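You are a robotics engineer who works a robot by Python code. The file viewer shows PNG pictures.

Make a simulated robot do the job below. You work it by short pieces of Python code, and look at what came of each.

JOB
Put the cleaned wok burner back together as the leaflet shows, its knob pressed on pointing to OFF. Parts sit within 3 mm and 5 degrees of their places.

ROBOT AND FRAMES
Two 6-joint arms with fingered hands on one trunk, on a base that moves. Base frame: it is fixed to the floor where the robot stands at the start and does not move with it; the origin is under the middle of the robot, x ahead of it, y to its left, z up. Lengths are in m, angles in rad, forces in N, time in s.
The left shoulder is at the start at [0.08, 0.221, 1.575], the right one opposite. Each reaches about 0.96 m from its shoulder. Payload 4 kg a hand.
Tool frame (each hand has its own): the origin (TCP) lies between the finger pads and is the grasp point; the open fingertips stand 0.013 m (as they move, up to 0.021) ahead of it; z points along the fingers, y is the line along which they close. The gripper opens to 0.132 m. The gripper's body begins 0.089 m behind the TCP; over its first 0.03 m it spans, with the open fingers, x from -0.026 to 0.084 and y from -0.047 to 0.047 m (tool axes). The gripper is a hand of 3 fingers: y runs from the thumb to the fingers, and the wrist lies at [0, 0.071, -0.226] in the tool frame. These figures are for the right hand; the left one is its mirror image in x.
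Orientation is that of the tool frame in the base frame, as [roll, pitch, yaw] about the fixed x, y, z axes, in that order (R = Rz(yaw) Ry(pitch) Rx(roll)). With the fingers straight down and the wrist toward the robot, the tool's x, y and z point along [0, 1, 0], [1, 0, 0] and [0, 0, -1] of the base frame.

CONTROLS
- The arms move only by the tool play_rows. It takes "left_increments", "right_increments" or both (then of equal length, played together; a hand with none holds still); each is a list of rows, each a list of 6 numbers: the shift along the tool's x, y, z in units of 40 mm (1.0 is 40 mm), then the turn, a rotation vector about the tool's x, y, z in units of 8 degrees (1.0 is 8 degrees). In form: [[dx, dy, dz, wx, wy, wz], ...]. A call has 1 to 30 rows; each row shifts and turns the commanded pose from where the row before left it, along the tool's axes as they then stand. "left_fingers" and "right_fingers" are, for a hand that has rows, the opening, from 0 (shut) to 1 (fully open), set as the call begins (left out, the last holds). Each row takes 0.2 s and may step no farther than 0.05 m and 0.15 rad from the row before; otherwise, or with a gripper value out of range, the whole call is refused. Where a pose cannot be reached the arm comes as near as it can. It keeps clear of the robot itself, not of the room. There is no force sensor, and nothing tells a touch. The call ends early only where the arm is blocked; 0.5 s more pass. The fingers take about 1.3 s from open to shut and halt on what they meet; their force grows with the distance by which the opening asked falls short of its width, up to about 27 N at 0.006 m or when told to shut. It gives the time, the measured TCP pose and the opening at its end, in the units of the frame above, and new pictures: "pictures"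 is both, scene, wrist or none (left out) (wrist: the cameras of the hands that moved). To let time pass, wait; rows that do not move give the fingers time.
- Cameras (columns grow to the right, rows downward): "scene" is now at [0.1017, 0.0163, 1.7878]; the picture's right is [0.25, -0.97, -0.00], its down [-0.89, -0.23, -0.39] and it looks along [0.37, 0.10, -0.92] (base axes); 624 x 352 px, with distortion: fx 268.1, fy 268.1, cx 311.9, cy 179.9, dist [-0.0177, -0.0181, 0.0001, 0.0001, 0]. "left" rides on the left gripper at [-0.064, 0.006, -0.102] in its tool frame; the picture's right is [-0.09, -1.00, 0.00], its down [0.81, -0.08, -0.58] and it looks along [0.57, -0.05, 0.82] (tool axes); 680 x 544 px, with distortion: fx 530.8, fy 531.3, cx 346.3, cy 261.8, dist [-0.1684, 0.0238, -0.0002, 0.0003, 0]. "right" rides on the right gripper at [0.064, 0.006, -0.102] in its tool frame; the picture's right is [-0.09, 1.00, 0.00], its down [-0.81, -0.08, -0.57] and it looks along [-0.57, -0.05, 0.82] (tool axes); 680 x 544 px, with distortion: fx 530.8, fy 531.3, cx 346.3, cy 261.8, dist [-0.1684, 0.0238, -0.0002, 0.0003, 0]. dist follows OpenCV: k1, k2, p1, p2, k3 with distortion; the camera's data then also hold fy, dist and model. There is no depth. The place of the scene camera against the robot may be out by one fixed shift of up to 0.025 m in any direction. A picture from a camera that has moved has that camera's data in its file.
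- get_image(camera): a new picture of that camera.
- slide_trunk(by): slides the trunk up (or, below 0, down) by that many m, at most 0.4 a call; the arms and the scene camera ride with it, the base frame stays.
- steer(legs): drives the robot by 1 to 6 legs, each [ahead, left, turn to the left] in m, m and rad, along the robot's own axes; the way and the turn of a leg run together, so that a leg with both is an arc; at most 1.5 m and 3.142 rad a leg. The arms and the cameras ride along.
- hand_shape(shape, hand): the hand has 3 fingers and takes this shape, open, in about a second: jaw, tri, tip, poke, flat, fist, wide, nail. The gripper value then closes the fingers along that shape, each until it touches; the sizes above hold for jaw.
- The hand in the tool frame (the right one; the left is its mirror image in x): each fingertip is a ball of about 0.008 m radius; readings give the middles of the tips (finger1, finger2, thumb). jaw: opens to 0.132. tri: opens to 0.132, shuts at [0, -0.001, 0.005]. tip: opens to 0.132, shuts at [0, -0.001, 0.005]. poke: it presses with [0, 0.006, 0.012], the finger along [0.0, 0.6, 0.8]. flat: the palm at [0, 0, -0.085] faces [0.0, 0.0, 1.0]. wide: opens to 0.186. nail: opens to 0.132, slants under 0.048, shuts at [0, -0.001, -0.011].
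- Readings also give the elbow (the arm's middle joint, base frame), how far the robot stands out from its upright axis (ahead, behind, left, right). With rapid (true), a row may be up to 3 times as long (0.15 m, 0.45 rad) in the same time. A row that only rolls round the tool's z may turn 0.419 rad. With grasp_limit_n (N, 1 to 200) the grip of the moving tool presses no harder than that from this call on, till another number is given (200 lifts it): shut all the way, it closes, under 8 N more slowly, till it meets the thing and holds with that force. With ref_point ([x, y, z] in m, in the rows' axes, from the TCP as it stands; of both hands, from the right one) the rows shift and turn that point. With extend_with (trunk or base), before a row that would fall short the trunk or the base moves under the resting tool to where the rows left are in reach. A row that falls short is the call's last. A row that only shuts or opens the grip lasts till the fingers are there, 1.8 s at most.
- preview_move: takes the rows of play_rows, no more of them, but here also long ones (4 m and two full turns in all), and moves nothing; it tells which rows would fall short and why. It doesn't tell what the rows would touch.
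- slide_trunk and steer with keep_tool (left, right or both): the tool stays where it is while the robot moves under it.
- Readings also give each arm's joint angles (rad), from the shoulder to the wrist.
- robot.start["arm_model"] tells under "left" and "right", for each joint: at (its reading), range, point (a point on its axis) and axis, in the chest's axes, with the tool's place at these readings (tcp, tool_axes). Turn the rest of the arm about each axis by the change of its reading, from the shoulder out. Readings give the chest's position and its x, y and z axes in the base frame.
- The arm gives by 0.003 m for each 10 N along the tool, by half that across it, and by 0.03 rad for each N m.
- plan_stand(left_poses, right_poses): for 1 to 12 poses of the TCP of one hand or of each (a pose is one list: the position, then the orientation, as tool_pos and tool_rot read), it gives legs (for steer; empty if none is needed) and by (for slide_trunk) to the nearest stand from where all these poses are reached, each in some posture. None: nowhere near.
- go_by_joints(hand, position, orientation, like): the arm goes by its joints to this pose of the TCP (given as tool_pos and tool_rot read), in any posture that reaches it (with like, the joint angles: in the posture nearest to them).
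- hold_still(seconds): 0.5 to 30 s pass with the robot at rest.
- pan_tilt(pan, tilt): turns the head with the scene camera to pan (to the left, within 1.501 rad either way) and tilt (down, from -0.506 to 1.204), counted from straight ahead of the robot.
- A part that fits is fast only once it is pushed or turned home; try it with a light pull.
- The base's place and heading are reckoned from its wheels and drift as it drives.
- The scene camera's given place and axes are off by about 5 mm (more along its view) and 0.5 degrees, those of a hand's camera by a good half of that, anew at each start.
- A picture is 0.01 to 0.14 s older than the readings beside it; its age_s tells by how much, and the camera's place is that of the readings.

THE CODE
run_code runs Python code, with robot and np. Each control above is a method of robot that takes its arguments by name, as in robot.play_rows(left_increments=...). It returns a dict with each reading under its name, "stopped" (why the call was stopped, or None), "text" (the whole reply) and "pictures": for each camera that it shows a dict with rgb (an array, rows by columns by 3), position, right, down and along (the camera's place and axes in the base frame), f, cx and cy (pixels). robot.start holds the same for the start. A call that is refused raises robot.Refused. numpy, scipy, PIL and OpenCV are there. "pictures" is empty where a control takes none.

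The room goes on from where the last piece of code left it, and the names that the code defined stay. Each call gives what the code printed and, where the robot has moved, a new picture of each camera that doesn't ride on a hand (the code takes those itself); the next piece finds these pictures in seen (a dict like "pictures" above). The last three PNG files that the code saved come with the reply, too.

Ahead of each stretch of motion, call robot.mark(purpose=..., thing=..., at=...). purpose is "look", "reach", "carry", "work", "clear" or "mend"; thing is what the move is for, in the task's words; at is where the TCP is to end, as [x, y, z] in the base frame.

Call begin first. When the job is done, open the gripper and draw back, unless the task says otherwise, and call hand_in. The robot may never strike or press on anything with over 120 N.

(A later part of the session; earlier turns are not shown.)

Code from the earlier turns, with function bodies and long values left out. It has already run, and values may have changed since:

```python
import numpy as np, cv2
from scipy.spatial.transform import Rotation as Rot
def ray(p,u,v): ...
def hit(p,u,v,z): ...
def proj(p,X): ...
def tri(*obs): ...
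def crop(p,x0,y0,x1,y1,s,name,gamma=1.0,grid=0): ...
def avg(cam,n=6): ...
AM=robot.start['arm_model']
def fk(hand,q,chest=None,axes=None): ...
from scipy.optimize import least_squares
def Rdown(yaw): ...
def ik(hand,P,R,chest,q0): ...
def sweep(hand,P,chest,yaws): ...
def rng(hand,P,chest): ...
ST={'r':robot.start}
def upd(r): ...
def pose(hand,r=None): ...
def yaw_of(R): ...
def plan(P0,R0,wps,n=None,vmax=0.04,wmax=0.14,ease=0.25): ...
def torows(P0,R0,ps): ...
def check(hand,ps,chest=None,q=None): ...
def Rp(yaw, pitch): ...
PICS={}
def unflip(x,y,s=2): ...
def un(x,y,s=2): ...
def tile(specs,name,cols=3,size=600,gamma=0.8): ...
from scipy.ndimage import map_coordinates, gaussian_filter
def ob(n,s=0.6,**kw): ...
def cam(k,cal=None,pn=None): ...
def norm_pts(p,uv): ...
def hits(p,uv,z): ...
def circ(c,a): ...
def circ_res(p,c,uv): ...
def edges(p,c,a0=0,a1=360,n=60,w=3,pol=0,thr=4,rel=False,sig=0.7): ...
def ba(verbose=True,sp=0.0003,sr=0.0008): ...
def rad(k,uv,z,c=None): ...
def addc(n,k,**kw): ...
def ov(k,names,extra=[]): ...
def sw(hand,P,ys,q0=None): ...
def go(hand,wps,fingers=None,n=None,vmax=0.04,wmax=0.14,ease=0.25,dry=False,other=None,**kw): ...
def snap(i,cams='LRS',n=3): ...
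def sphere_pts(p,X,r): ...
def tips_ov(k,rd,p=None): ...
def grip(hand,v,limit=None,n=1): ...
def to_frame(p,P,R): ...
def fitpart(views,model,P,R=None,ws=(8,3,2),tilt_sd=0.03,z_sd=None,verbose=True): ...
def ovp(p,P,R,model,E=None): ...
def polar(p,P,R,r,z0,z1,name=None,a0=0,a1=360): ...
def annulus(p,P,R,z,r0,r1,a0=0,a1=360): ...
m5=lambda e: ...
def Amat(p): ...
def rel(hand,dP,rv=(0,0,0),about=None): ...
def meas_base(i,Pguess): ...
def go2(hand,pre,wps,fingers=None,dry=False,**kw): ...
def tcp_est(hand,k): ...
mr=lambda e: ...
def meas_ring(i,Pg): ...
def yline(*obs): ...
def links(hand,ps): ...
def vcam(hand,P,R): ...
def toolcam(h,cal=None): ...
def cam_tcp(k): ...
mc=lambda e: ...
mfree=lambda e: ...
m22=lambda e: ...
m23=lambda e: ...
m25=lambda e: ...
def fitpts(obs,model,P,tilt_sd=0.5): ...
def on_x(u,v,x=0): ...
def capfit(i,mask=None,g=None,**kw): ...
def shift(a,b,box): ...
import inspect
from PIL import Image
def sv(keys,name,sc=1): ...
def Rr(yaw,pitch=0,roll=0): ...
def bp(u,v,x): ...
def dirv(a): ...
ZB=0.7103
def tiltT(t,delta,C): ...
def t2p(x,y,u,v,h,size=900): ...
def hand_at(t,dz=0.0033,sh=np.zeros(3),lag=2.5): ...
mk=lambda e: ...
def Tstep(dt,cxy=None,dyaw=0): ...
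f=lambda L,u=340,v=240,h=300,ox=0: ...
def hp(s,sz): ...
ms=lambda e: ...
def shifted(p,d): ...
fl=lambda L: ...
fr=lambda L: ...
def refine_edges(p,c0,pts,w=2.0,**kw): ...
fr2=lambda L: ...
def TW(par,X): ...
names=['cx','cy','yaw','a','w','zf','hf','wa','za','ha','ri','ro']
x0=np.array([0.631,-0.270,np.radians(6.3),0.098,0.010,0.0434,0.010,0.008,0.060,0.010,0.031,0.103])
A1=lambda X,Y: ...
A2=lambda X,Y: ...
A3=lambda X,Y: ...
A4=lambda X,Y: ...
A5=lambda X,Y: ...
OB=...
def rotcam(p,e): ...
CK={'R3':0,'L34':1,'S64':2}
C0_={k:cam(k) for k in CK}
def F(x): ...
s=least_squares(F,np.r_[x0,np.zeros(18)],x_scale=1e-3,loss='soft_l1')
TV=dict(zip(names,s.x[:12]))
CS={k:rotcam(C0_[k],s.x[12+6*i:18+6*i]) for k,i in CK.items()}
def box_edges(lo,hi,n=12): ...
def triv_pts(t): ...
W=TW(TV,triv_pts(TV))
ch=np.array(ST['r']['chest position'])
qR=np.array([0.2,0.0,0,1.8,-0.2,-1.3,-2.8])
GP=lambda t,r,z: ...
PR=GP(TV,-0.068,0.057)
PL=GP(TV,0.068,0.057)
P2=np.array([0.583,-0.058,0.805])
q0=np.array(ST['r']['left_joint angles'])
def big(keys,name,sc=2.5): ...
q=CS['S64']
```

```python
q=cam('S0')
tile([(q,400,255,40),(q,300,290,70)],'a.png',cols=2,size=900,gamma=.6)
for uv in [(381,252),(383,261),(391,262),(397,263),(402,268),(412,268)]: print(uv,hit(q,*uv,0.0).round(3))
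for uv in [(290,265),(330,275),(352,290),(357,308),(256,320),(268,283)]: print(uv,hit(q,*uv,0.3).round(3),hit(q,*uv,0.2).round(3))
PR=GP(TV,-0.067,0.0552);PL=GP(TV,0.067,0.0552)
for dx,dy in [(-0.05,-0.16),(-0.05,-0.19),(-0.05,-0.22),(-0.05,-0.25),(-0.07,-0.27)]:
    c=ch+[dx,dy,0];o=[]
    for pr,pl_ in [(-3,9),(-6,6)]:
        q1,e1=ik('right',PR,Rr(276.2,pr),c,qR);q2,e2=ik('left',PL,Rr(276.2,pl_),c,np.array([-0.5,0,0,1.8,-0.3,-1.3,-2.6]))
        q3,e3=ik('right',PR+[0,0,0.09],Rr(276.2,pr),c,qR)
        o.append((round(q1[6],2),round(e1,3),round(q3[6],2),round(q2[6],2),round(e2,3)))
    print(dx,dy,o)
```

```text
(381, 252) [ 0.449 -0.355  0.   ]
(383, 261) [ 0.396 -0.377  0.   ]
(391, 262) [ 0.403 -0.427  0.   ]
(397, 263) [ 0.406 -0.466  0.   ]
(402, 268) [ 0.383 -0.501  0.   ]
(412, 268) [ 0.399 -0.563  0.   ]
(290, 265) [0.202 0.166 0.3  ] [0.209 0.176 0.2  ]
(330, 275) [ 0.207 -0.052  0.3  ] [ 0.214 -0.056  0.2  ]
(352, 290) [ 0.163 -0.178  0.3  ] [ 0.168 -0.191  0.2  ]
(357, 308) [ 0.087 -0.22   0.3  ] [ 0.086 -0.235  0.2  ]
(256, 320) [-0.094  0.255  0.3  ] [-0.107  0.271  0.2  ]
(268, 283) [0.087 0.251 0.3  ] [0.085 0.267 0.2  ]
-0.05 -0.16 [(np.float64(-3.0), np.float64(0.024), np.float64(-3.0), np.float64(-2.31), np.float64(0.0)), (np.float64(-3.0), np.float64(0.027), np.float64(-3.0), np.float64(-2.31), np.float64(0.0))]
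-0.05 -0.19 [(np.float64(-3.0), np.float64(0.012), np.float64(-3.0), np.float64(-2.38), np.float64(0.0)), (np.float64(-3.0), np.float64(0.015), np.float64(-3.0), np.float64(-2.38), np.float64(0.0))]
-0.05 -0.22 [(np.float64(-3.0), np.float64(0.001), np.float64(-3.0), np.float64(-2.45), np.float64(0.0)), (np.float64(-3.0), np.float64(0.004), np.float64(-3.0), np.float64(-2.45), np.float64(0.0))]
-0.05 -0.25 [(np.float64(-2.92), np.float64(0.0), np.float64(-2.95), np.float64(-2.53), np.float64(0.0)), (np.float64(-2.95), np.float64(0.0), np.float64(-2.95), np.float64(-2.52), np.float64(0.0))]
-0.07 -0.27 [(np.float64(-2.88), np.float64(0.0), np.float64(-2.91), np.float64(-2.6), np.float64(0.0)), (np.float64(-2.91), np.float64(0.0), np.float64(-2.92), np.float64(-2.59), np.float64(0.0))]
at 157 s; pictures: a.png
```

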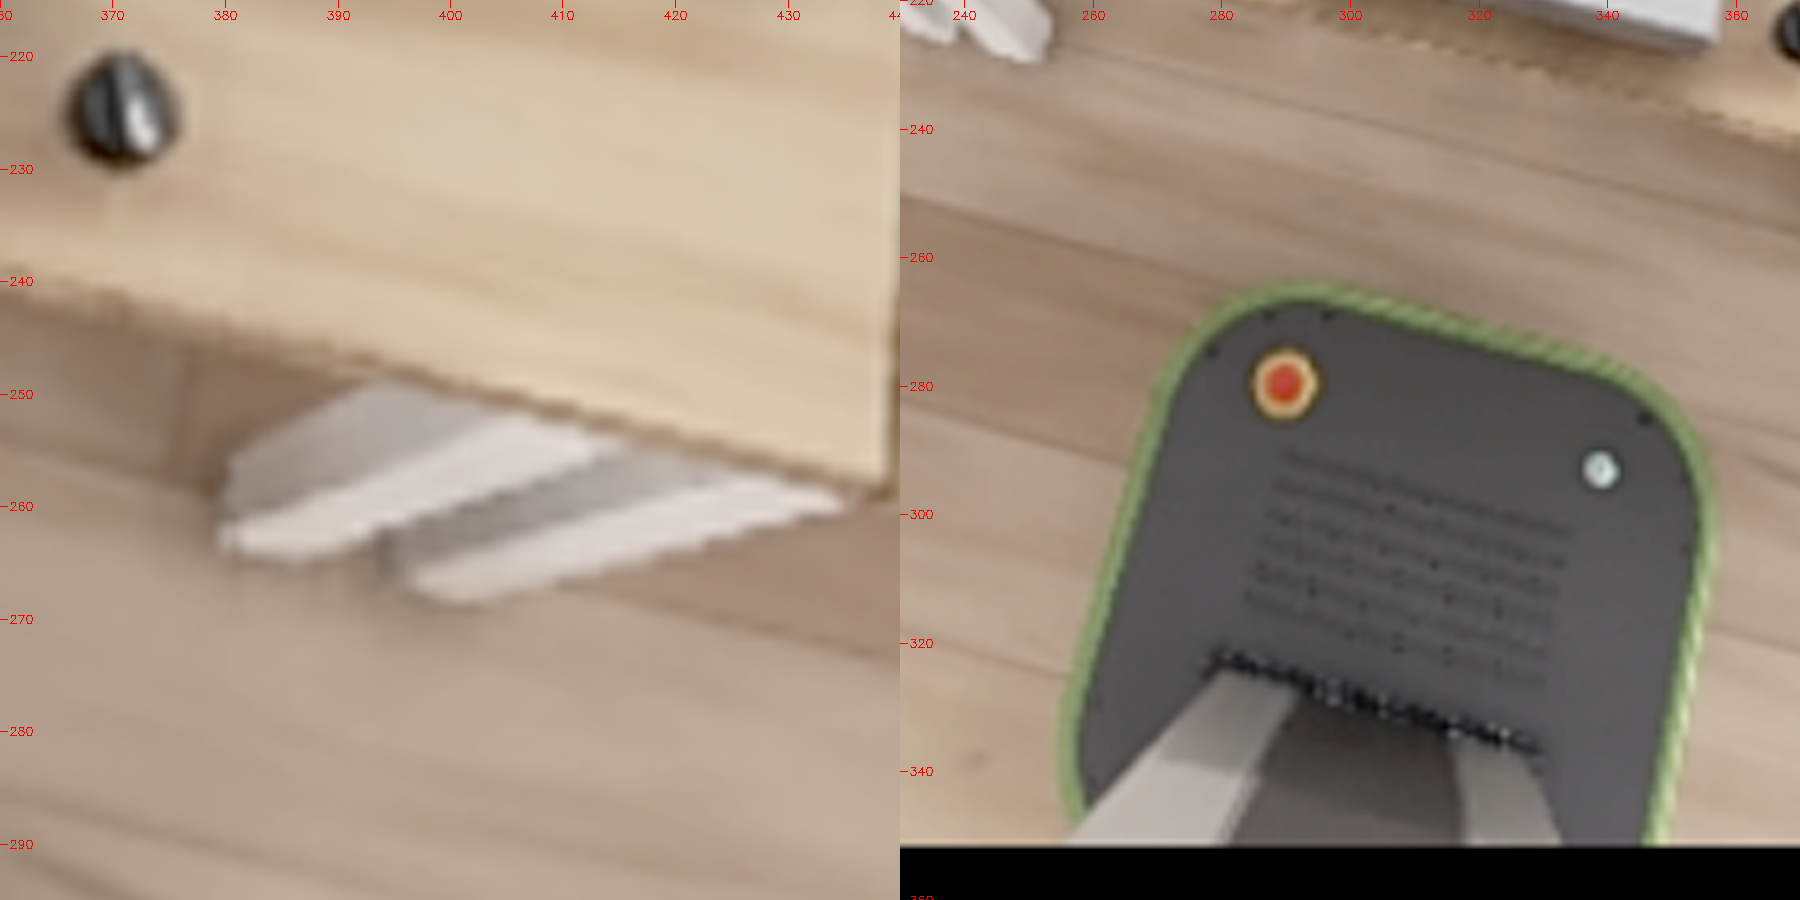

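```python
def ikm(hand,P,R,c,seeds):
    best=None
    for q0 in seeds:
        q,e=ik(hand,np.array(P),R,c,np.array(q0))
        if best is None or e<best[1]-1e-4: best=(q,e)
        if e<5e-4: break
    return best
sR=[[0.2,0.5,0,1.0,-0.3,-1.7,0.0],[-0.3,0.5,0,1.0,0.2,-1.7,0.8],[0.2,0.4,0,1.2,-0.7,-1.6,-0.8]]
sL=[[-0.9,0.5,0,0.9,-0.6,-1.1,-2.0],[-0.4,0,0,1.7,-0.3,-1.0,-2.6]]
PR2=np.array([0.5836,0.0398-0.067,0.822]);PL2=np.array([0.583,0.0398+0.067,0.822])
for dz in (0.08,0.12,0.16,0.2):
    c=ch+[0,0,dz]
    for roll in (0,-10,-20):
        o=[]
        for P,y in [(PR,96.2),(PR+[0,0,0.09],96.2),((PR+PR2)/2+[0,0,0.06],93),(PR2+[0,0,0.025],90),(PR2,90)]:
            q,e=ikm('right',P,Rr(y,5,roll),c,sR);o.append('el %.2f q6 %.2f q7 %.2f e %.3f'%(q[3],q[5],q[6],e))
        print(dz,roll,o)
    q,e=ikm('left',PL,Rr(276.2,8),c,sL);print('   left pick',q.round(2),round(e,4))
```

```text
0.08 0 ['el 1.12 q6 -2.01 q7 -0.48 e 0.024', 'el 1.60 q6 -2.01 q7 -0.57 e 0.080', 'el 1.79 q6 -2.01 q7 0.01 e 0.087', 'el 1.70 q6 -2.01 q7 0.58 e 0.063', 'el 1.59 q6 -2.01 q7 0.55 e 0.050']
0.08 -10 ['el 1.33 q6 -2.01 q7 -0.48 e 0.003', 'el 1.70 q6 -2.01 q7 -0.54 e 0.054', 'el 1.86 q6 -2.01 q7 0.01 e 0.057', 'el 1.78 q6 -2.01 q7 0.56 e 0.036', 'el 1.69 q6 -2.01 q7 0.54 e 0.023']
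0.08 -20 ['el 1.47 q6 -1.89 q7 -0.49 e 0.000', 'el 1.77 q6 -2.01 q7 -0.52 e 0.026', 'el 1.92 q6 -2.01 q7 0.01 e 0.026', 'el 1.84 q6 -2.01 q7 0.56 e 0.008', 'el 1.76 q6 -1.98 q7 0.54 e 0.000']
   left pick [-0.93  0.38  0.    1.02 -0.64 -1.   -1.81] 0.0
0.12 0 ['el 0.96 q6 -1.97 q7 -0.43 e 0.000', 'el 1.41 q6 -2.01 q7 -0.53 e 0.058', 'el 1.62 q6 -2.01 q7 -0.00 e 0.067', 'el 1.53 q6 -2.01 q7 0.52 e 0.042', 'el 1.41 q6 -2.01 q7 0.49 e 0.029']
0.12 -10 ['el 1.17 q6 -1.89 q7 -0.46 e 0.000', 'el 1.54 q6 -2.01 q7 -0.52 e 0.033', 'el 1.71 q6 -2.01 q7 -0.00 e 0.037', 'el 1.63 q6 -2.01 q7 0.52 e 0.016', 'el 1.53 q6 -2.01 q7 0.49 e 0.003']
0.12 -20 ['el 1.32 q6 -1.77 q7 -0.48 e 0.000', 'el 1.63 q6 -2.01 q7 -0.51 e 0.006', 'el 1.79 q6 -2.01 q7 -0.00 e 0.007', 'el 1.72 q6 -1.94 q7 0.53 e 0.000', 'el 1.65 q6 -1.87 q7 0.51 e 0.000']
   left pick [-0.93  0.43  0.    0.8  -0.71 -0.88 -1.68] 0.0
0.16 0 ['el 0.70 q6 -1.80 q7 -0.40 e 0.000', 'el 1.18 q6 -2.01 q7 -0.49 e 0.032', 'el 1.42 q6 -2.01 q7 -0.02 e 0.045', 'el 1.34 q6 -2.01 q7 0.46 e 0.020', 'el 1.22 q6 -2.01 q7 0.42 e 0.004']
0.16 -10 ['el 0.98 q6 -1.75 q7 -0.43 e 0.000', 'el 1.37 q6 -2.01 q7 -0.49 e 0.009', 'el 1.55 q6 -2.01 q7 -0.01 e 0.016', 'el 1.48 q6 -1.98 q7 0.47 e 0.000', 'el 1.39 q6 -1.91 q7 0.45 e 0.000']
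0.16 -20 ['el 1.15 q6 -1.64 q7 -0.47 e 0.000', 'el 1.50 q6 -1.92 q7 -0.50 e 0.000', 'el 1.66 q6 -1.93 q7 -0.01 e 0.000', 'el 1.60 q6 -1.83 q7 0.50 e 0.000', 'el 1.51 q6 -1.76 q7 0.48 e 0.000']
   left pick [-0.93  0.58  0.    0.41 -0.89 -0.7  -1.43] 0.0
0.2 0 ['el 0.25 q6 -1.51 q7 -0.34 e 0.006', 'el 1.01 q6 -2.01 q7 -0.44 e 0.001', 'el 1.21 q6 -2.01 q7 -0.03 e 0.018', 'el 1.16 q6 -1.98 q7 0.40 e 0.000', 'el 1.04 q6 -1.89 q7 0.37 e 0.000']
0.2 -10 ['el 0.71 q6 -1.57 q7 -0.41 e 0.000', 'el 1.22 q6 -1.93 q7 -0.46 e 0.000', 'el 1.39 q6 -1.97 q7 -0.02 e 0.000', 'el 1.33 q6 -1.86 q7 0.43 e 0.000', 'el 1.23 q6 -1.78 q7 0.41 e 0.000']
0.2 -20 ['el 0.93 q6 -1.48 q7 -0.46 e 0.000', 'el 1.36 q6 -1.80 q7 -0.48 e 0.000', 'el 1.52 q6 -1.81 q7 -0.02 e 0.000', 'el 1.46 q6 -1.71 q7 0.47 e 0.000', 'el 1.36 q6 -1.64 q7 0.45 e 0.000']
   left pick [-0.93  0.61  0.    0.25 -1.07 -0.58 -1.21] 0.0227
at 157 s; pictures: none, as the robot has not moved
```

```python
robot.mark(purpose='reach',thing='pan support',at=[float(x) for x in PR])
r=upd(robot.steer(legs=[[-0.08,-0.28,0]]))
print(r['time'],r['stopped'],r['robot x, y, heading'],r['right_tool_pos'],r['left_tool_pos'],r['chest position'])
snap(65,'LRS')
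ch=np.array(r['chest position'])
tile([(cam('R65'),340,272,340,[(proj(cam('R65'),W),(0,255,0))]),(cam('L65'),340,272,340,[(proj(cam('L65'),W),(0,255,0))])],'a.png',cols=2,size=900,gamma=.7)
```

```text
159.6 None [0.0905, -0.2837, -0.003] [0.5077, -0.2439, 0.8198] [0.4124, -0.0186, 0.8395] [0.0938, -0.2841, 1.3396]
at 160 s; pictures: scene, a.png
```

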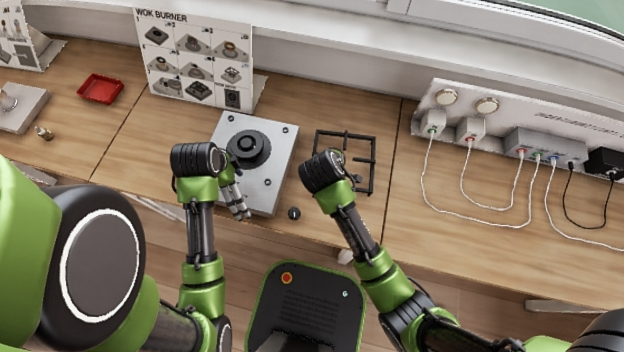

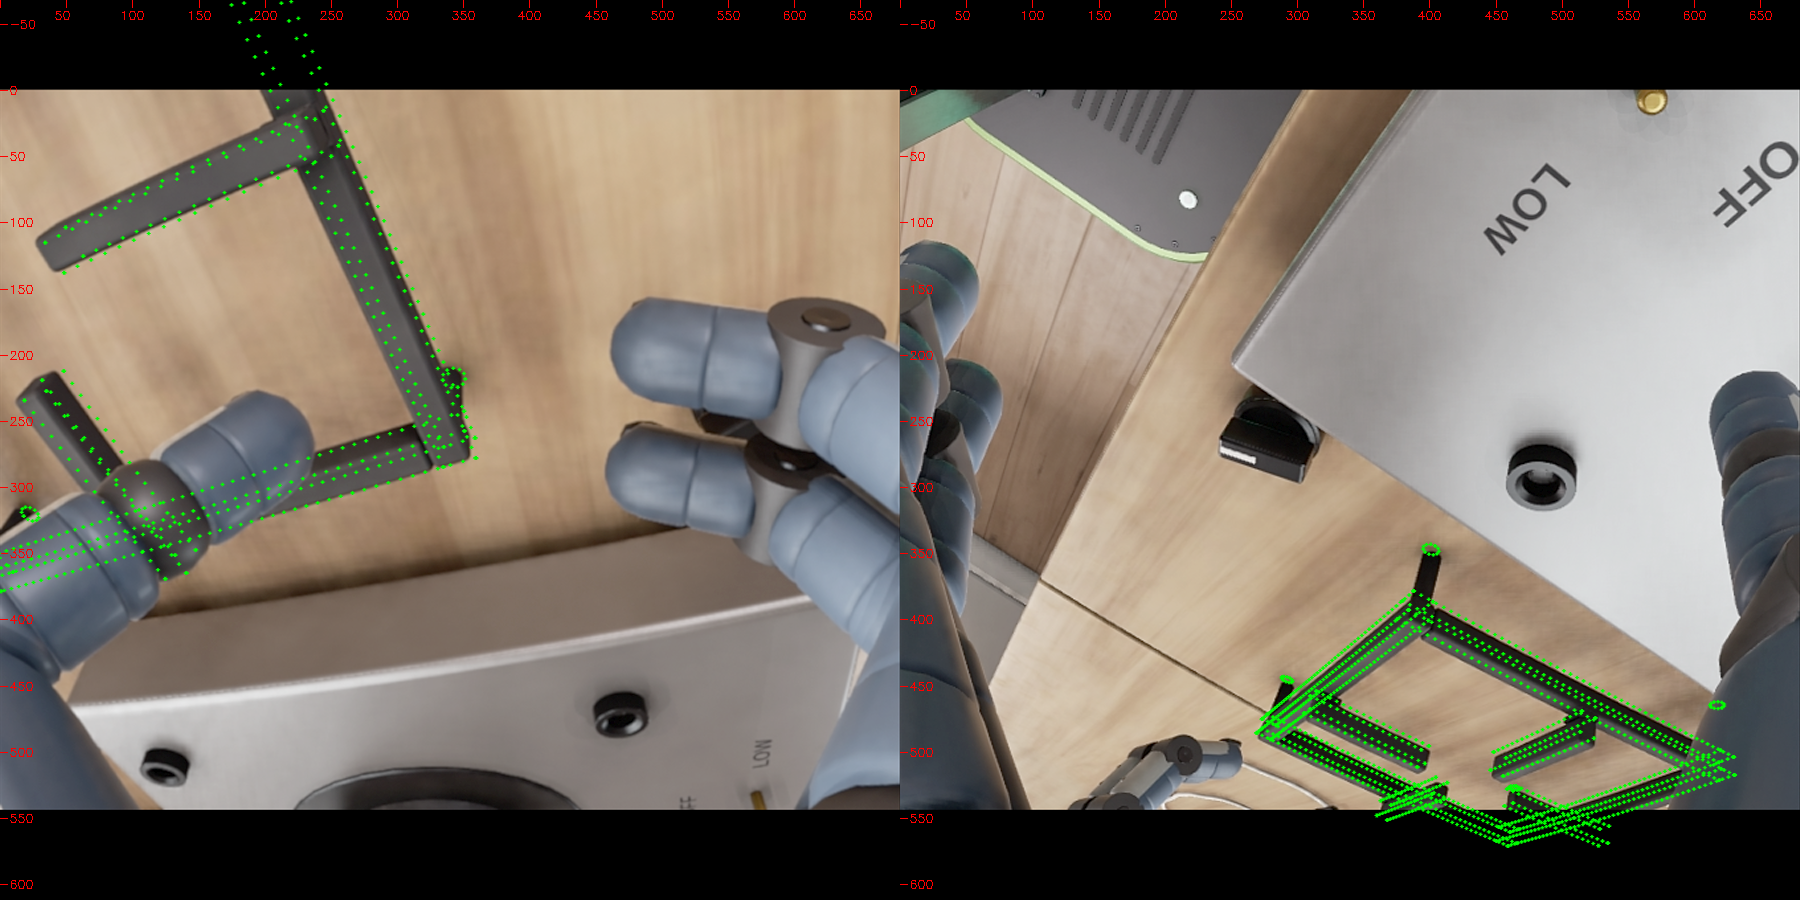

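```python
def triv_boxes(t):
    a,w=t['a'],t['w'];B=[]
    base=[([-a-w/2,a-w/2,t['zf']-t['hf']],[a+w/2,a+w/2,t['zf']]),([-t['wa']/2,t['ri'],t['za']-t['ha']],[t['wa']/2,t['ro'],t['za']]),([-0.005,a-0.005,t['zf']],[0.005,a+0.005,t['za']-t['ha']])]
    for i in range(4):
        Z=Rot.from_euler('z',90*i,degrees=True).as_matrix()
        for lo,hi in base: B.append((np.array(lo),np.array(hi),Z))
    return B
TB_=triv_boxes(TV)
def triv_samples(step=0.004):
    X=[];D=[]
    for lo,hi,Z in TB_:
        for ax in range(3):
            if hi[ax]-lo[ax]<0.0075: continue
            o=[i for i in range(3) if i!=ax]
            for u in(0,1):
                for v in(0,1):
                    m=max(2,int((hi[ax]-lo[ax])/step));x=np.zeros((m,3));x[:,ax]=np.linspace(lo[ax]+0.0025,hi[ax]-0.0025,m);x[:,o[0]]=(lo,hi)[u][o[0]];x[:,o[1]]=(lo,hi)[v][o[1]]
                    X.append(x@Z.T);D.append(np.tile(Z[:,ax],(m,1)))
    return np.vstack(X),np.vstack(D)
TX,TD=triv_samples()
LEGS=np.array([[s1*0.098,s2*0.098,0] for s1,s2 in[(1,-1),(-1,-1),(-1,1),(1,1)]]) # BR FR FL BL
def infront(p,X): 
    v=X-p['position'];z=v@p['along'];return (z>0.02)&(np.abs(v@p['right'])<0.85*z)&(np.abs(v@p['down'])<0.75*z)
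def triv_mask(p,P,R,ss=2):
    H,W_=p['rgb'].shape[:2];m=np.zeros((H*ss,W_*ss),np.uint8)
    def fill(X):
        X=P+X@R.T
        if infront(p,X).all(): cv2.fillConvexPoly(m,cv2.convexHull(np.round((proj(p,X)*ss+(ss-1)/2)*8).astype(np.int32)),255,cv2.LINE_8,3)
    for lo,hi,Z in TB_:
        ax=np.argmax(hi-lo);n=max(1,int((hi[ax]-lo[ax])/0.01));e=np.linspace(lo[ax],hi[ax],n+1)
        for j in range(n):
            l,h=lo.copy(),hi.copy();l[ax],h[ax]=e[j],e[j+1]
            fill(np.array([[(l,h)[i][0],(l,h)[k][1],(l,h)[q][2]] for i in(0,1) for k in(0,1) for q in(0,1)])@Z.T)
    b=np.linspace(0,6.28,12)
    for L_ in LEGS: fill(np.vstack([L_+np.c_[0.004*np.cos(b),0.004*np.sin(b),0*b+z] for z in(0,0.033)]))
    return m,ss
def triv_edges(p,P,R,w,thr=3,mask=None):
    m,ss=triv_mask(p,P,R);X=P+TX@R.T;ok=infront(p,X);idx=np.where(ok)[0]
    u=proj(p,X[idx]);t=proj(p,X[idx]+1e-4*TD[idx]@R.T)-u;t/=np.linalg.norm(t,axis=1)[:,None];n=np.c_[t[:,1],-t[:,0]]
    H,W_=p['rgb'].shape[:2];rgb=gaussian_filter(p['rgb'].astype(float),(0.6,0.6,0));g=rgb.mean(2);s=np.arange(-w-2,w+2.01,.2);out=[]
    val=lambda q:m[int(round(q[1]*ss+.5)),int(round(q[0]*ss+.5))]>0
    for i in range(len(idx)):
        if not(w+6<u[i,0]<W_-w-6 and w+6<u[i,1]<H-w-6): continue
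        a,b=val(u[i]+1.3*n[i]),val(u[i]-1.3*n[i])
        if a==b: continue
        nn=-n[i] if a else n[i]
        if val(u[i]+4*nn) or (mask and not mask(u[i])): continue
        xy=u[i]+s[:,None]*nn;pr=map_coordinates(g,[xy[:,1],xy[:,0]],order=1);gr=np.gradient(gaussian_filter(pr,2),0.2);gr[:10]=0;gr[-10:]=0;j=np.argmax(gr)
        if gr[j]<thr or j<=10 or j>=len(s)-11: continue
        cin=rgb[int(round(xy[j-10,1])),int(round(xy[j-10,0]))];cout=rgb[int(round(xy[j+10,1])),int(round(xy[j+10,0]))]
        if cin[2]-cin[0]>9 or cout[2]-cout[0]>14 or cin[0]-cin[2]>28: continue
        out.append((idx[i],xy[j],nn))
    return out
def fit_triv(cams,P,R,ws=(9,5,2.5,2),tilt_sd=0.002,z_sd=0.0005,cam_sd=0.0,masks=None,verbose=True):
    P=np.array(P,float);z0=P[2];off=np.zeros((len(cams),3))
    for w in ws:
        Es=[triv_edges(shifted(p,off[i]),P,R,w,mask=masks[i] if masks else None) for i,p in enumerate(cams)]
        def f(x):
            Rr_=Rot.from_rotvec(x[3:6]).as_matrix()@R;o=[]
            for i,(p,E) in enumerate(zip(cams,Es)):
                if not E: continue
                q=shifted(p,x[6+3*i:9+3*i]) if cam_sd else p
                o.append(((proj(q,x[:3]+TX[[e[0] for e in E]]@Rr_.T)-np.array([e[1] for e in E]))*np.array([e[2] for e in E])).sum(1))
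            o+=[Rr_[:2,2]/tilt_sd,[(x[2]-z0)/z_sd],x[6:]/(cam_sd or 1e-3)]
            return np.concatenate(o)
        s=least_squares(f,np.r_[P,0,0,0,off.ravel()],x_scale=1e-3,loss='soft_l1',f_scale=0.5)
        P=s.x[:3];R=Rot.from_rotvec(s.x[3:6]).as_matrix()@R;off=s.x[6:].reshape(-1,3)*(1 if cam_sd else 0)
    if verbose: print('trivet',P.round(4),'rpy',np.degrees(Rot.from_matrix(R).as_euler('xyz')).round(2),[len(E) for E in Es],'res',s.fun.std().round(2),np.median(s.fun).round(2),(off*1e3).round(1).tolist())
    return P,R,Es,off
TP=triv_pts(TV)-[0,0,0]
def ovt(p,P,R,E=None):
    X=P+TP@R.T;X=X[infront(p,X)]
    return [(proj(p,X),(0,255,0))]+([(np.array([e[1] for e in E]),(255,0,0))] if E else [])
TP0=np.array([TV['cx'],TV['cy'],ZB]);TR0=Rot.from_euler('z',TV['yaw']).as_matrix()
cR,cL=cam('R65'),cam('L65')
a1=fit_triv([cR],TP0,TR0);a2=fit_triv([cL],TP0,TR0)
Pt_,Rt_,Es,off=fit_triv([cR,cL],TP0,TR0,cam_sd=0.001)
tile([(cR,250,200,230,ovt(shifted(cR,off[0]),Pt_,Rt_,Es[0])),(cL,450,440,200,ovt(shifted(cL,off[1]),Pt_,Rt_,Es[1])),('L65',568,15,25),('L65',282,262,50)],'a.png',cols=2,size=800,gamma=.55)
def both(wL,wR,fingers=(None,None),n=None,dry=False,vmax=0.04,wmax=0.14,ease=0.25,start=None,**kw):
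    (PL0,RL0),(PR0,RR0)=start or (pose('left'),pose('right'))
    n=n or max(len(plan(PL0,RL0,wL,vmax=vmax,wmax=wmax,ease=ease)),len(plan(PR0,RR0,wR,vmax=vmax,wmax=wmax,ease=ease)))
    pL,pR=plan(PL0,RL0,wL,n=n,ease=ease),plan(PR0,RR0,wR,n=n,ease=ease)
    args=dict(left_increments=torows(PL0,RL0,pL),right_increments=torows(PR0,RR0,pR))
    if dry: check('left',pL);check('right',pR);print(n,robot.preview_move(**args)['text']);return
    if fingers[0] is not None: args['left_fingers']=fingers[0]
    if fingers[1] is not None: args['right_fingers']=fingers[1]
    r=upd(robot.play_rows(**args,**kw));print('rows',n,'t',r['time'],'stopped',r['stopped'])
    for h,ps in(('left',pL),('right',pR)):
        P,R=pose(h);print(h,P,'err',((P-ps[-1][0])*1e3).round(1),np.degrees(Rot.from_matrix(R@ps[-1][1].T).as_rotvec()).round(2),r[h+'_grip_width'],r[h+'_fingertips'],r[h+'_joint angles'])
    return r
yw=270+np.degrees(np.arctan2(Rt_[1,0],Rt_[0,0]))
GL=Pt_+Rt_@[0,0.067,0.0552];GR=Pt_+Rt_@[0,-0.067,0.0552];RGL,RGR=Rr(yw,5),Rr(yw,-5)
up=np.array([0,0,0.03])
both([([0.54,-0.13,0.845],Rr(287,6,-4)),(GL+up,RGL),(GL,RGL)],[([0.60,-0.31,0.822],Rr(271,-3)),(GR+up,RGR),(GR,RGR)],dry=True)
print(np.degrees(Rot.from_matrix(Rdown(yaw_of(pose('left')[1])).T@pose('left')[1]).as_euler('YXZ')),yaw_of(pose('left')[1]))
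```

```text
trivet [ 0.631  -0.2726  0.7131] rpy [-0.62  0.45  5.87] [122] res 1.21 -0.74 [[0.0, 0.0, 0.0]]
trivet [ 0.6298 -0.2678  0.714 ] rpy [0.19 0.76 6.31] [283] res 0.89 -0.62 [[0.0, 0.0, 0.0]]
trivet [ 0.6305 -0.2699  0.711 ] rpy [0.26 0.77 6.43] [114, 280] res 0.78 -0.63 [[-0.6, 2.0, -1.1], [0.6, -2.0, -2.9]]
left 0 [ 0.423 -0.028  0.841] -61 [ 0.25 -0.36  0.    2.33  0.01 -1.5  -2.85] 0.0
left 3 [ 0.494 -0.09   0.845] -68 [-0.05 -0.23  0.    2.24 -0.13 -1.45 -2.7 ] 0.0
left 6 [ 0.579 -0.164  0.837] -77 [-0.26 -0.03  0.    2.   -0.23 -1.35 -2.64] 0.0
left 9 [ 0.624 -0.203  0.782] -84 [-0.33  0.06  0.    1.73 -0.24 -1.13 -2.64] 0.0
left 10 [ 0.624 -0.203  0.767] -84 [-0.33  0.06  0.    1.69 -0.24 -1.09 -2.63] 0.0
right 0 [ 0.515 -0.249  0.82 ] -97 [-0.76  0.02  0.    1.89 -0.53 -1.45 -2.31] 0.0
right 3 [ 0.563 -0.284  0.822] -93 [-0.59  0.04  0.    1.87 -0.39 -1.33 -2.51] 0.0
right 6 [ 0.616 -0.321  0.818] -87 [-0.41  0.1   0.    1.79 -0.19 -1.22 -2.75] 0.0
right 9 [ 0.639 -0.337  0.776] -84 [-0.34  0.12  0.    1.65 -0.09 -1.07 -2.87] 0.0
right 10 [ 0.639 -0.337  0.766] -84 [-0.34  0.11  0.    1.62 -0.09 -1.04 -2.87] 0.0
11 every row is in reach
left fingertips at the last pose, as now bent (base frame): [[0.549, -0.199, 0.761], [0.551, -0.223, 0.763], [0.699, -0.194, 0.764]]
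right fingertips at the last pose, as now bent (base frame): [[0.608, -0.353, 0.776], [0.606, -0.329, 0.778], [0.671, -0.334, 0.777]]
[  8.13600069 -14.988155     0.        ] -60.275160047762604
at 160 s; pictures: scene, a.png
```

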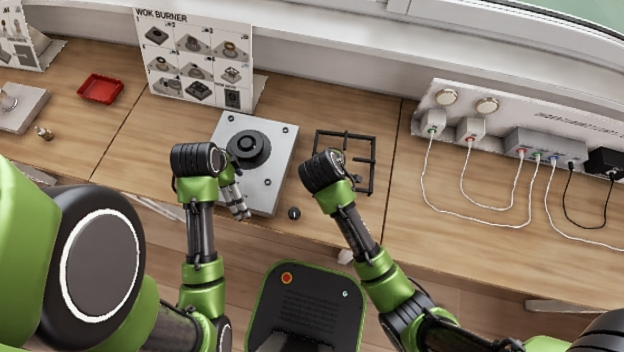

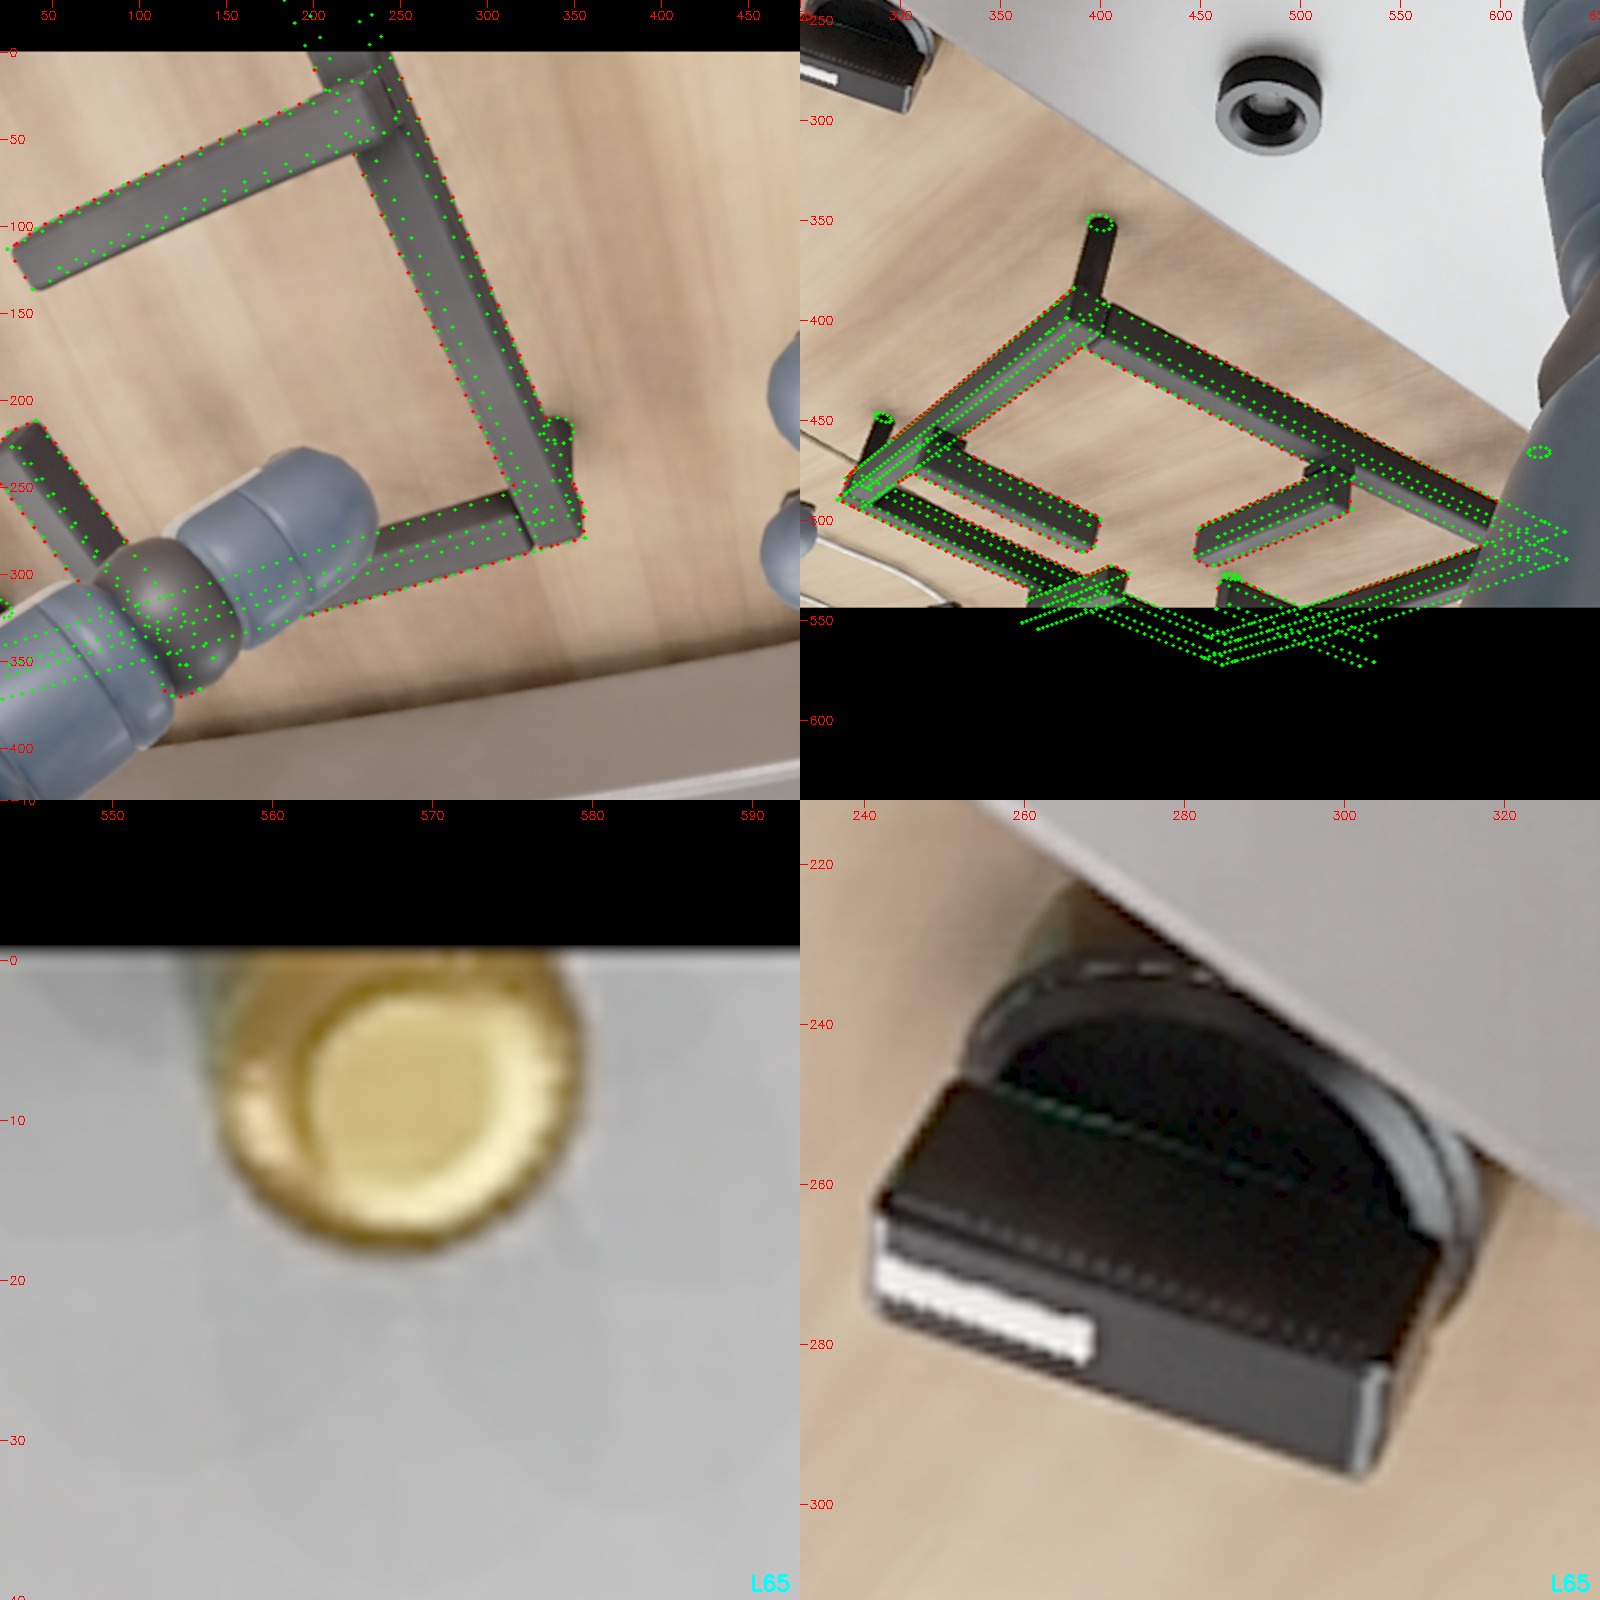

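```python
TV.update(w=0.0100,hf=0.0100,wa=0.0080,ha=0.0104,zf=0.0421,za=0.0593,ri=0.0308,ro=0.1035)
TB_=triv_boxes(TV);TX,TD=triv_samples();TP=triv_pts(TV)
def fit_triv(cams,P,R,ws=(9,5,2.5,2),flat=True,cam_sd=0.0,masks=None,verbose=True,zfree=True):
    P=np.array(P,float);off=np.zeros((len(cams),3));z0=P[2]
    for w in ws:
        Es=[triv_edges(shifted(p,off[i]),P,R,w,mask=masks[i] if masks else None) for i,p in enumerate(cams)]
        def un(x): return np.r_[x[:2],x[2] if zfree else z0],Rot.from_rotvec(x[3:6]*([0,0,1] if flat else 1)).as_matrix()@R
        def f(x):
            Pp,Rr_=un(x);o=[]
            for i,(p,E) in enumerate(zip(cams,Es)):
                if not E: continue
                q=shifted(p,x[7+3*i:10+3*i]) if cam_sd else p;X=Pp+TX[[e[0] for e in E]]@Rr_.T
                o.append(((proj(q,X)-np.array([e[1] for e in E]))*np.array([e[2] for e in E])).sum(1)+x[6]*531/np.linalg.norm(X-p['position'],axis=1))
            o+=[x[3:5]*1e-3,[(x[2]-z0)*1e-2],x[7:]/(cam_sd or 1e-3)*0.5]
            return np.concatenate(o)
        s=least_squares(f,np.r_[P,0,0,0,0,off.ravel()],x_scale=1e-3,loss='soft_l1',f_scale=0.5)
        P,R=un(s.x);off=s.x[7:].reshape(-1,3)*(1 if cam_sd else 0)
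    if verbose: print('trivet',P.round(4),'rpy',np.degrees(Rot.from_matrix(R).as_euler('xyz')).round(2),[len(E) for E in Es],'res',np.median(np.abs(s.fun)).round(2),'bias',(s.x[6]*1e3).round(2),(off*1e3).round(1).tolist())
    return P,R,Es,off
a1=fit_triv([cR],TP0,TR0);a2=fit_triv([cL],TP0,TR0)
Pt_,Rt_,Es,off=fit_triv([cR,cL],TP0,TR0,cam_sd=0.001,zfree=False)
yw=270+np.degrees(np.arctan2(Rt_[1,0],Rt_[0,0]))
GL=Pt_+Rt_@[0,0.067,0.0552];GR=Pt_+Rt_@[0,-0.067,0.0552];RGL,RGR=Rr(yw,5),Rr(yw,-5)
r=upd(robot.hand_shape(shape='jaw',hand='right'))
robot.mark(purpose='reach',thing='pan support',at=[float(x) for x in GR])
r=both([([0.54,-0.13,0.842],Rr(287,6,-5)),(GL+up,RGL)],[([0.60,-0.31,0.82],Rr(271,-3)),(GR+up,RGR)],fingers=(0.3,0.3))
snap(66,'LR')
cR,cL=cam('R66'),cam('L66')
a1=fit_triv([cR],Pt_,Rt_,ws=(12,6,3,2));a2=fit_triv([cL],Pt_,Rt_,ws=(12,6,3,2))
for h,a_,sg in(('R66',a1,-1),('L66',a2,1)):
    Pc,Rc=cam_tcp(h);print(h,'tcp in trivet',(a_[1].T@(Pc-a_[0])*1e3).round(1),'yaw',round(yaw_of(a_[1].T@Rc),2))
tile([(cR,340,272,340,ovt(cR,a1[0],a1[1],a1[2][0])),(cL,340,272,340,ovt(cL,a2[0],a2[1],a2[2][0]))],'a.png',cols=2,size=900,gamma=.7)
```

```text
trivet [ 0.6318 -0.2716  0.7112] rpy [0.  0.  6.1] [12] res 0.04 bias 0.43 [[0.0, 0.0, 0.0]]
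trivet [ 0.6324 -0.2707  0.7127] rpy [0.   0.   6.31] [230] res 0.2 bias 1.14 [[0.0, 0.0, 0.0]]
trivet [ 0.6325 -0.271   0.7103] rpy [0.   0.   6.29] [22, 226] res 0.15 bias 1.11 [[-0.2, 0.5, -0.9], [0.2, -0.4, -2.5]]
rows 8 t 162.9 stopped None
left [ 0.6243 -0.2045  0.7952] err [-0.9 -0.1 -0.3] [ 0.14 -0.08  0.06] 0.0387 [[-0.0116, 0.0278, 0.0055], [0.012, 0.0285, 0.0059], [-0.0001, -0.0292, 0.0042]] [-0.335, 0.056, 0.0, 1.782, -0.243, -1.173, -2.644]
right [ 0.6399 -0.3367  0.7958] err [0.  0.9 0.3] [ 0.17 -0.13  0.04] 0.0404 [[0.0116, 0.028, 0.0047], [-0.0122, 0.0284, 0.005], [0.0001, -0.0294, 0.0047]] [-0.339, 0.113, 0.0, 1.716, -0.086, -1.126, -2.875]
trivet [ 0.6315 -0.2733  0.7107] rpy [0.   0.   6.06] [36] res 0.11 bias 0.55 [[0.0, 0.0, 0.0]]
trivet [ 0.6321 -0.2721  0.7104] rpy [0.   0.   6.47] [26] res 0.11 bias 0.49 [[0.0, 0.0, 0.0]]
R66 tcp in trivet [  0.6 -65.   85.3] yaw -89.75
L66 tcp in trivet [ 0.9 67.1 84.5] yaw -90.03
at 163 s; pictures: scene, a.png
```

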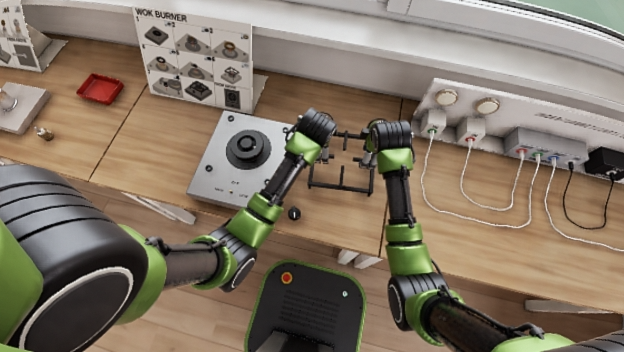

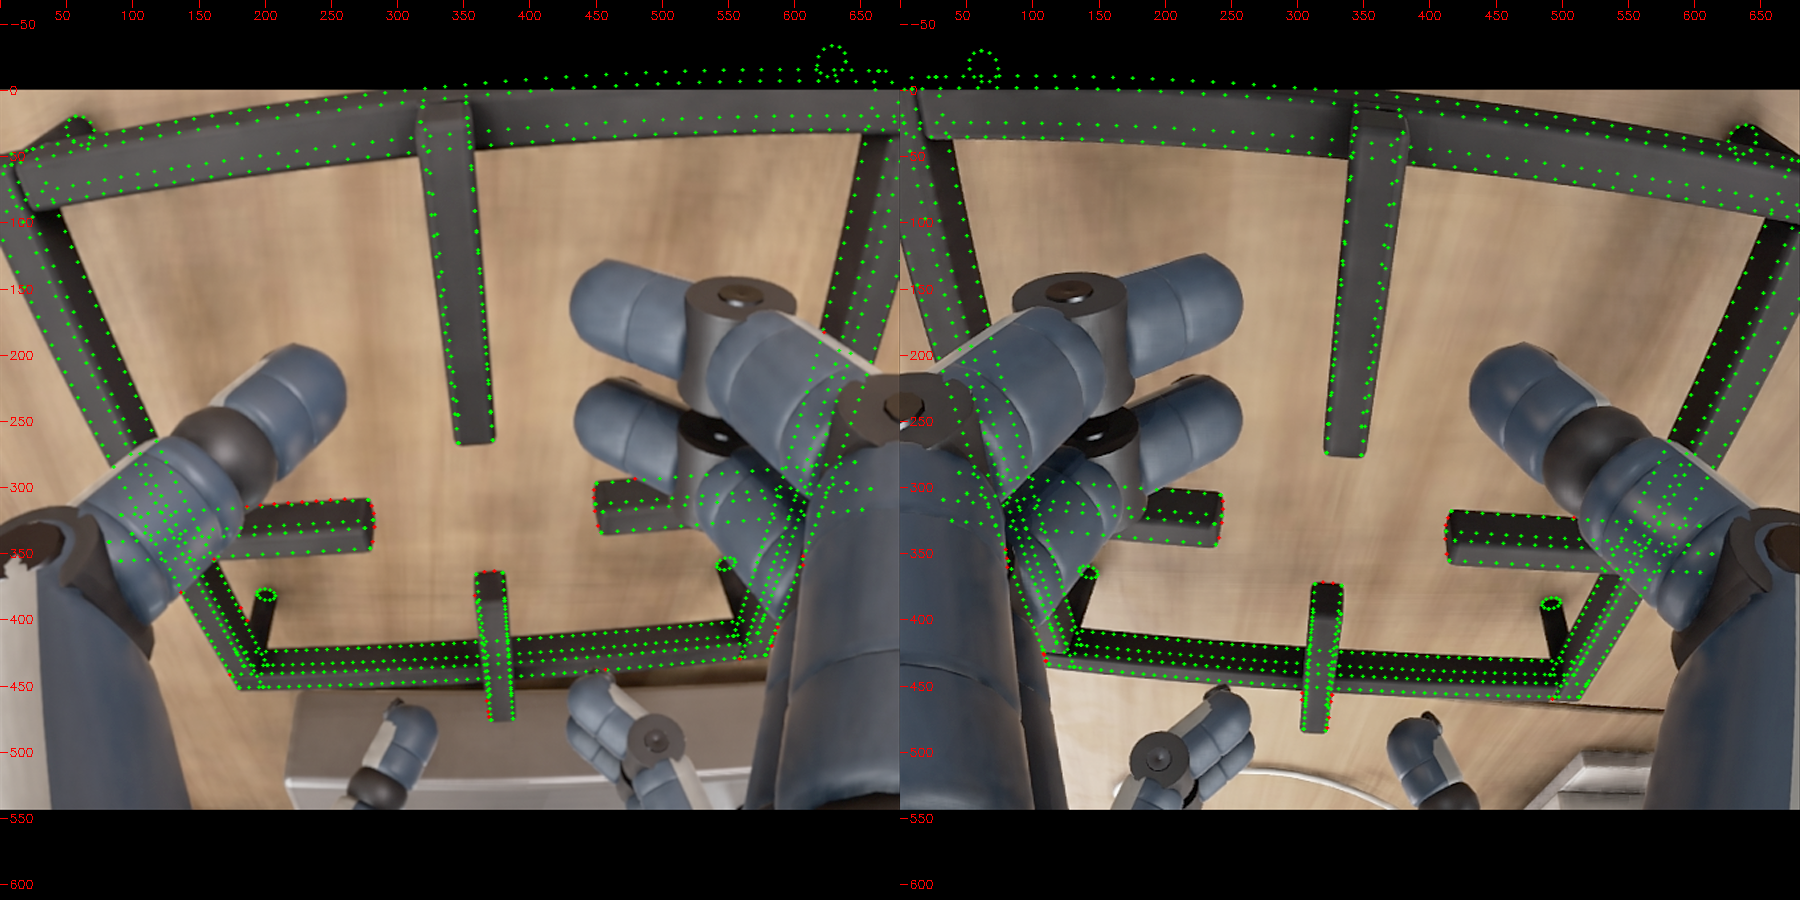

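```python
src=inspect.getsource(triv_edges).replace("cin=rgb[int(round(xy[j-10,1])),int(round(xy[j-10,0]))];cout=rgb[int(round(xy[j+10,1])),int(round(xy[j+10,0]))]","qi,qo=xy[j]-3*nn,xy[j]+3*nn;cin=rgb[int(round(qi[1])),int(round(qi[0]))];cout=rgb[int(round(qo[1])),int(round(qo[0]))]").replace("cin[0]-cin[2]>28","cin[0]-cin[2]>22")
exec(src)
a1=fit_triv([cR],a1[0],a1[1],ws=(4,3,2));a2=fit_triv([cL],a2[0],a2[1],ws=(4,3,2))
tg={}
for h,k,a_,sg in(('right','R66',a1,-1),('left','L66',a2,1)):
    Pc,Rc=cam_tcp(k);cur=a_[1].T@(Pc-a_[0]);print(k,(cur*1e3).round(1))
    dP=a_[1]@(np.array([-0.0004,sg*0.067,0.0552])-cur);P,R=pose(h);tg[h]=[(P+dP*[1,1,.6],R),(P+dP,R)]
r=both(tg['left'],tg['right'],n=5,ease=0.5)
r=upd(robot.play_rows(left_increments=[[0]*6],right_increments=[[0]*6],left_fingers=0,right_fingers=0,grasp_limit_n=20))
print(r['time'],r['left_grip_width'],r['right_grip_width'],r['left_fingertips'],r['right_fingertips'])
snap(67,'LR')
cR,cL=cam('R67'),cam('L67')
a1=fit_triv([cR],a1[0],a1[1],ws=(10,6,3,2),flat=False);a2=fit_triv([cL],a2[0],a2[1],ws=(10,6,3,2),flat=False)
for h,a_,sg in(('R67',a1,-1),('L67',a2,1)):
    Pc,Rc=cam_tcp(h);print(h,'tcp in trivet',(a_[1].T@(Pc-a_[0])*1e3).round(1),'yaw',round(yaw_of(a_[1].T@Rc),2))
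tile([(cR,340,272,340,ovt(cR,a1[0],a1[1],a1[2][0])),(cL,340,272,340,ovt(cL,a2[0],a2[1],a2[2][0]))],'a.png',cols=2,size=900,gamma=.7)
```

```text
trivet [ 0.6315 -0.2734  0.7107] rpy [0.   0.   6.13] [35] res 0.18 bias 0.56 [[0.0, 0.0, 0.0]]
trivet [ 0.6321 -0.2713  0.7108] rpy [0.   0.   6.38] [32] res 0.24 bias 0.41 [[0.0, 0.0, 0.0]]
R66 [  0.5 -65.   85.3]
L66 [ 0.7 66.3 84.1]
rows 5 t 164.3 stopped None
left [ 0.6231 -0.204   0.7677] err [-0.1 -0.1  1.4] [ 0.01 -0.11  0.01] 0.0387 [[-0.0116, 0.0278, 0.0055], [0.012, 0.0285, 0.0059], [-0.0001, -0.0292, 0.0042]] [-0.333, 0.04, 0.0, 1.716, -0.251, -1.091, -2.625]
right [ 0.6386 -0.3402  0.7647] err [-0.6 -1.4 -1. ] [0. 0. 0.] 0.0408 [[0.0116, 0.028, 0.0047], [-0.0122, 0.0284, 0.005], [0.0001, -0.0294, 0.0047]] [-0.333, 0.101, 0.0, 1.641, -0.087, -1.04, -2.871]
166.5 0.0076 0.0085 [[-0.0117, 0.0085, 0.0048], [0.0123, 0.0092, 0.0059], [0.0009, -0.0115, 0.0029]] [[0.0117, 0.0093, 0.0049], [-0.0115, 0.0101, 0.005], [-0.0008, -0.0115, 0.0032]]
trivet [ 0.6321 -0.2734  0.7108] rpy [-0.61 -0.1   6.23] [50] res 0.09 bias 0.34 [[0.0, 0.0, 0.0]]
trivet [ 0.6326 -0.2698  0.7108] rpy [ 0.32 -1.05  6.49] [48] res 0.16 bias 0.09 [[0.0, 0.0, 0.0]]
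R67 tcp in trivet [ -0.8 -68.2  54. ] yaw -90.08
L67 tcp in trivet [ 0.6 67.5 54.2] yaw -90.02
at 166 s; pictures: scene, a.png
```

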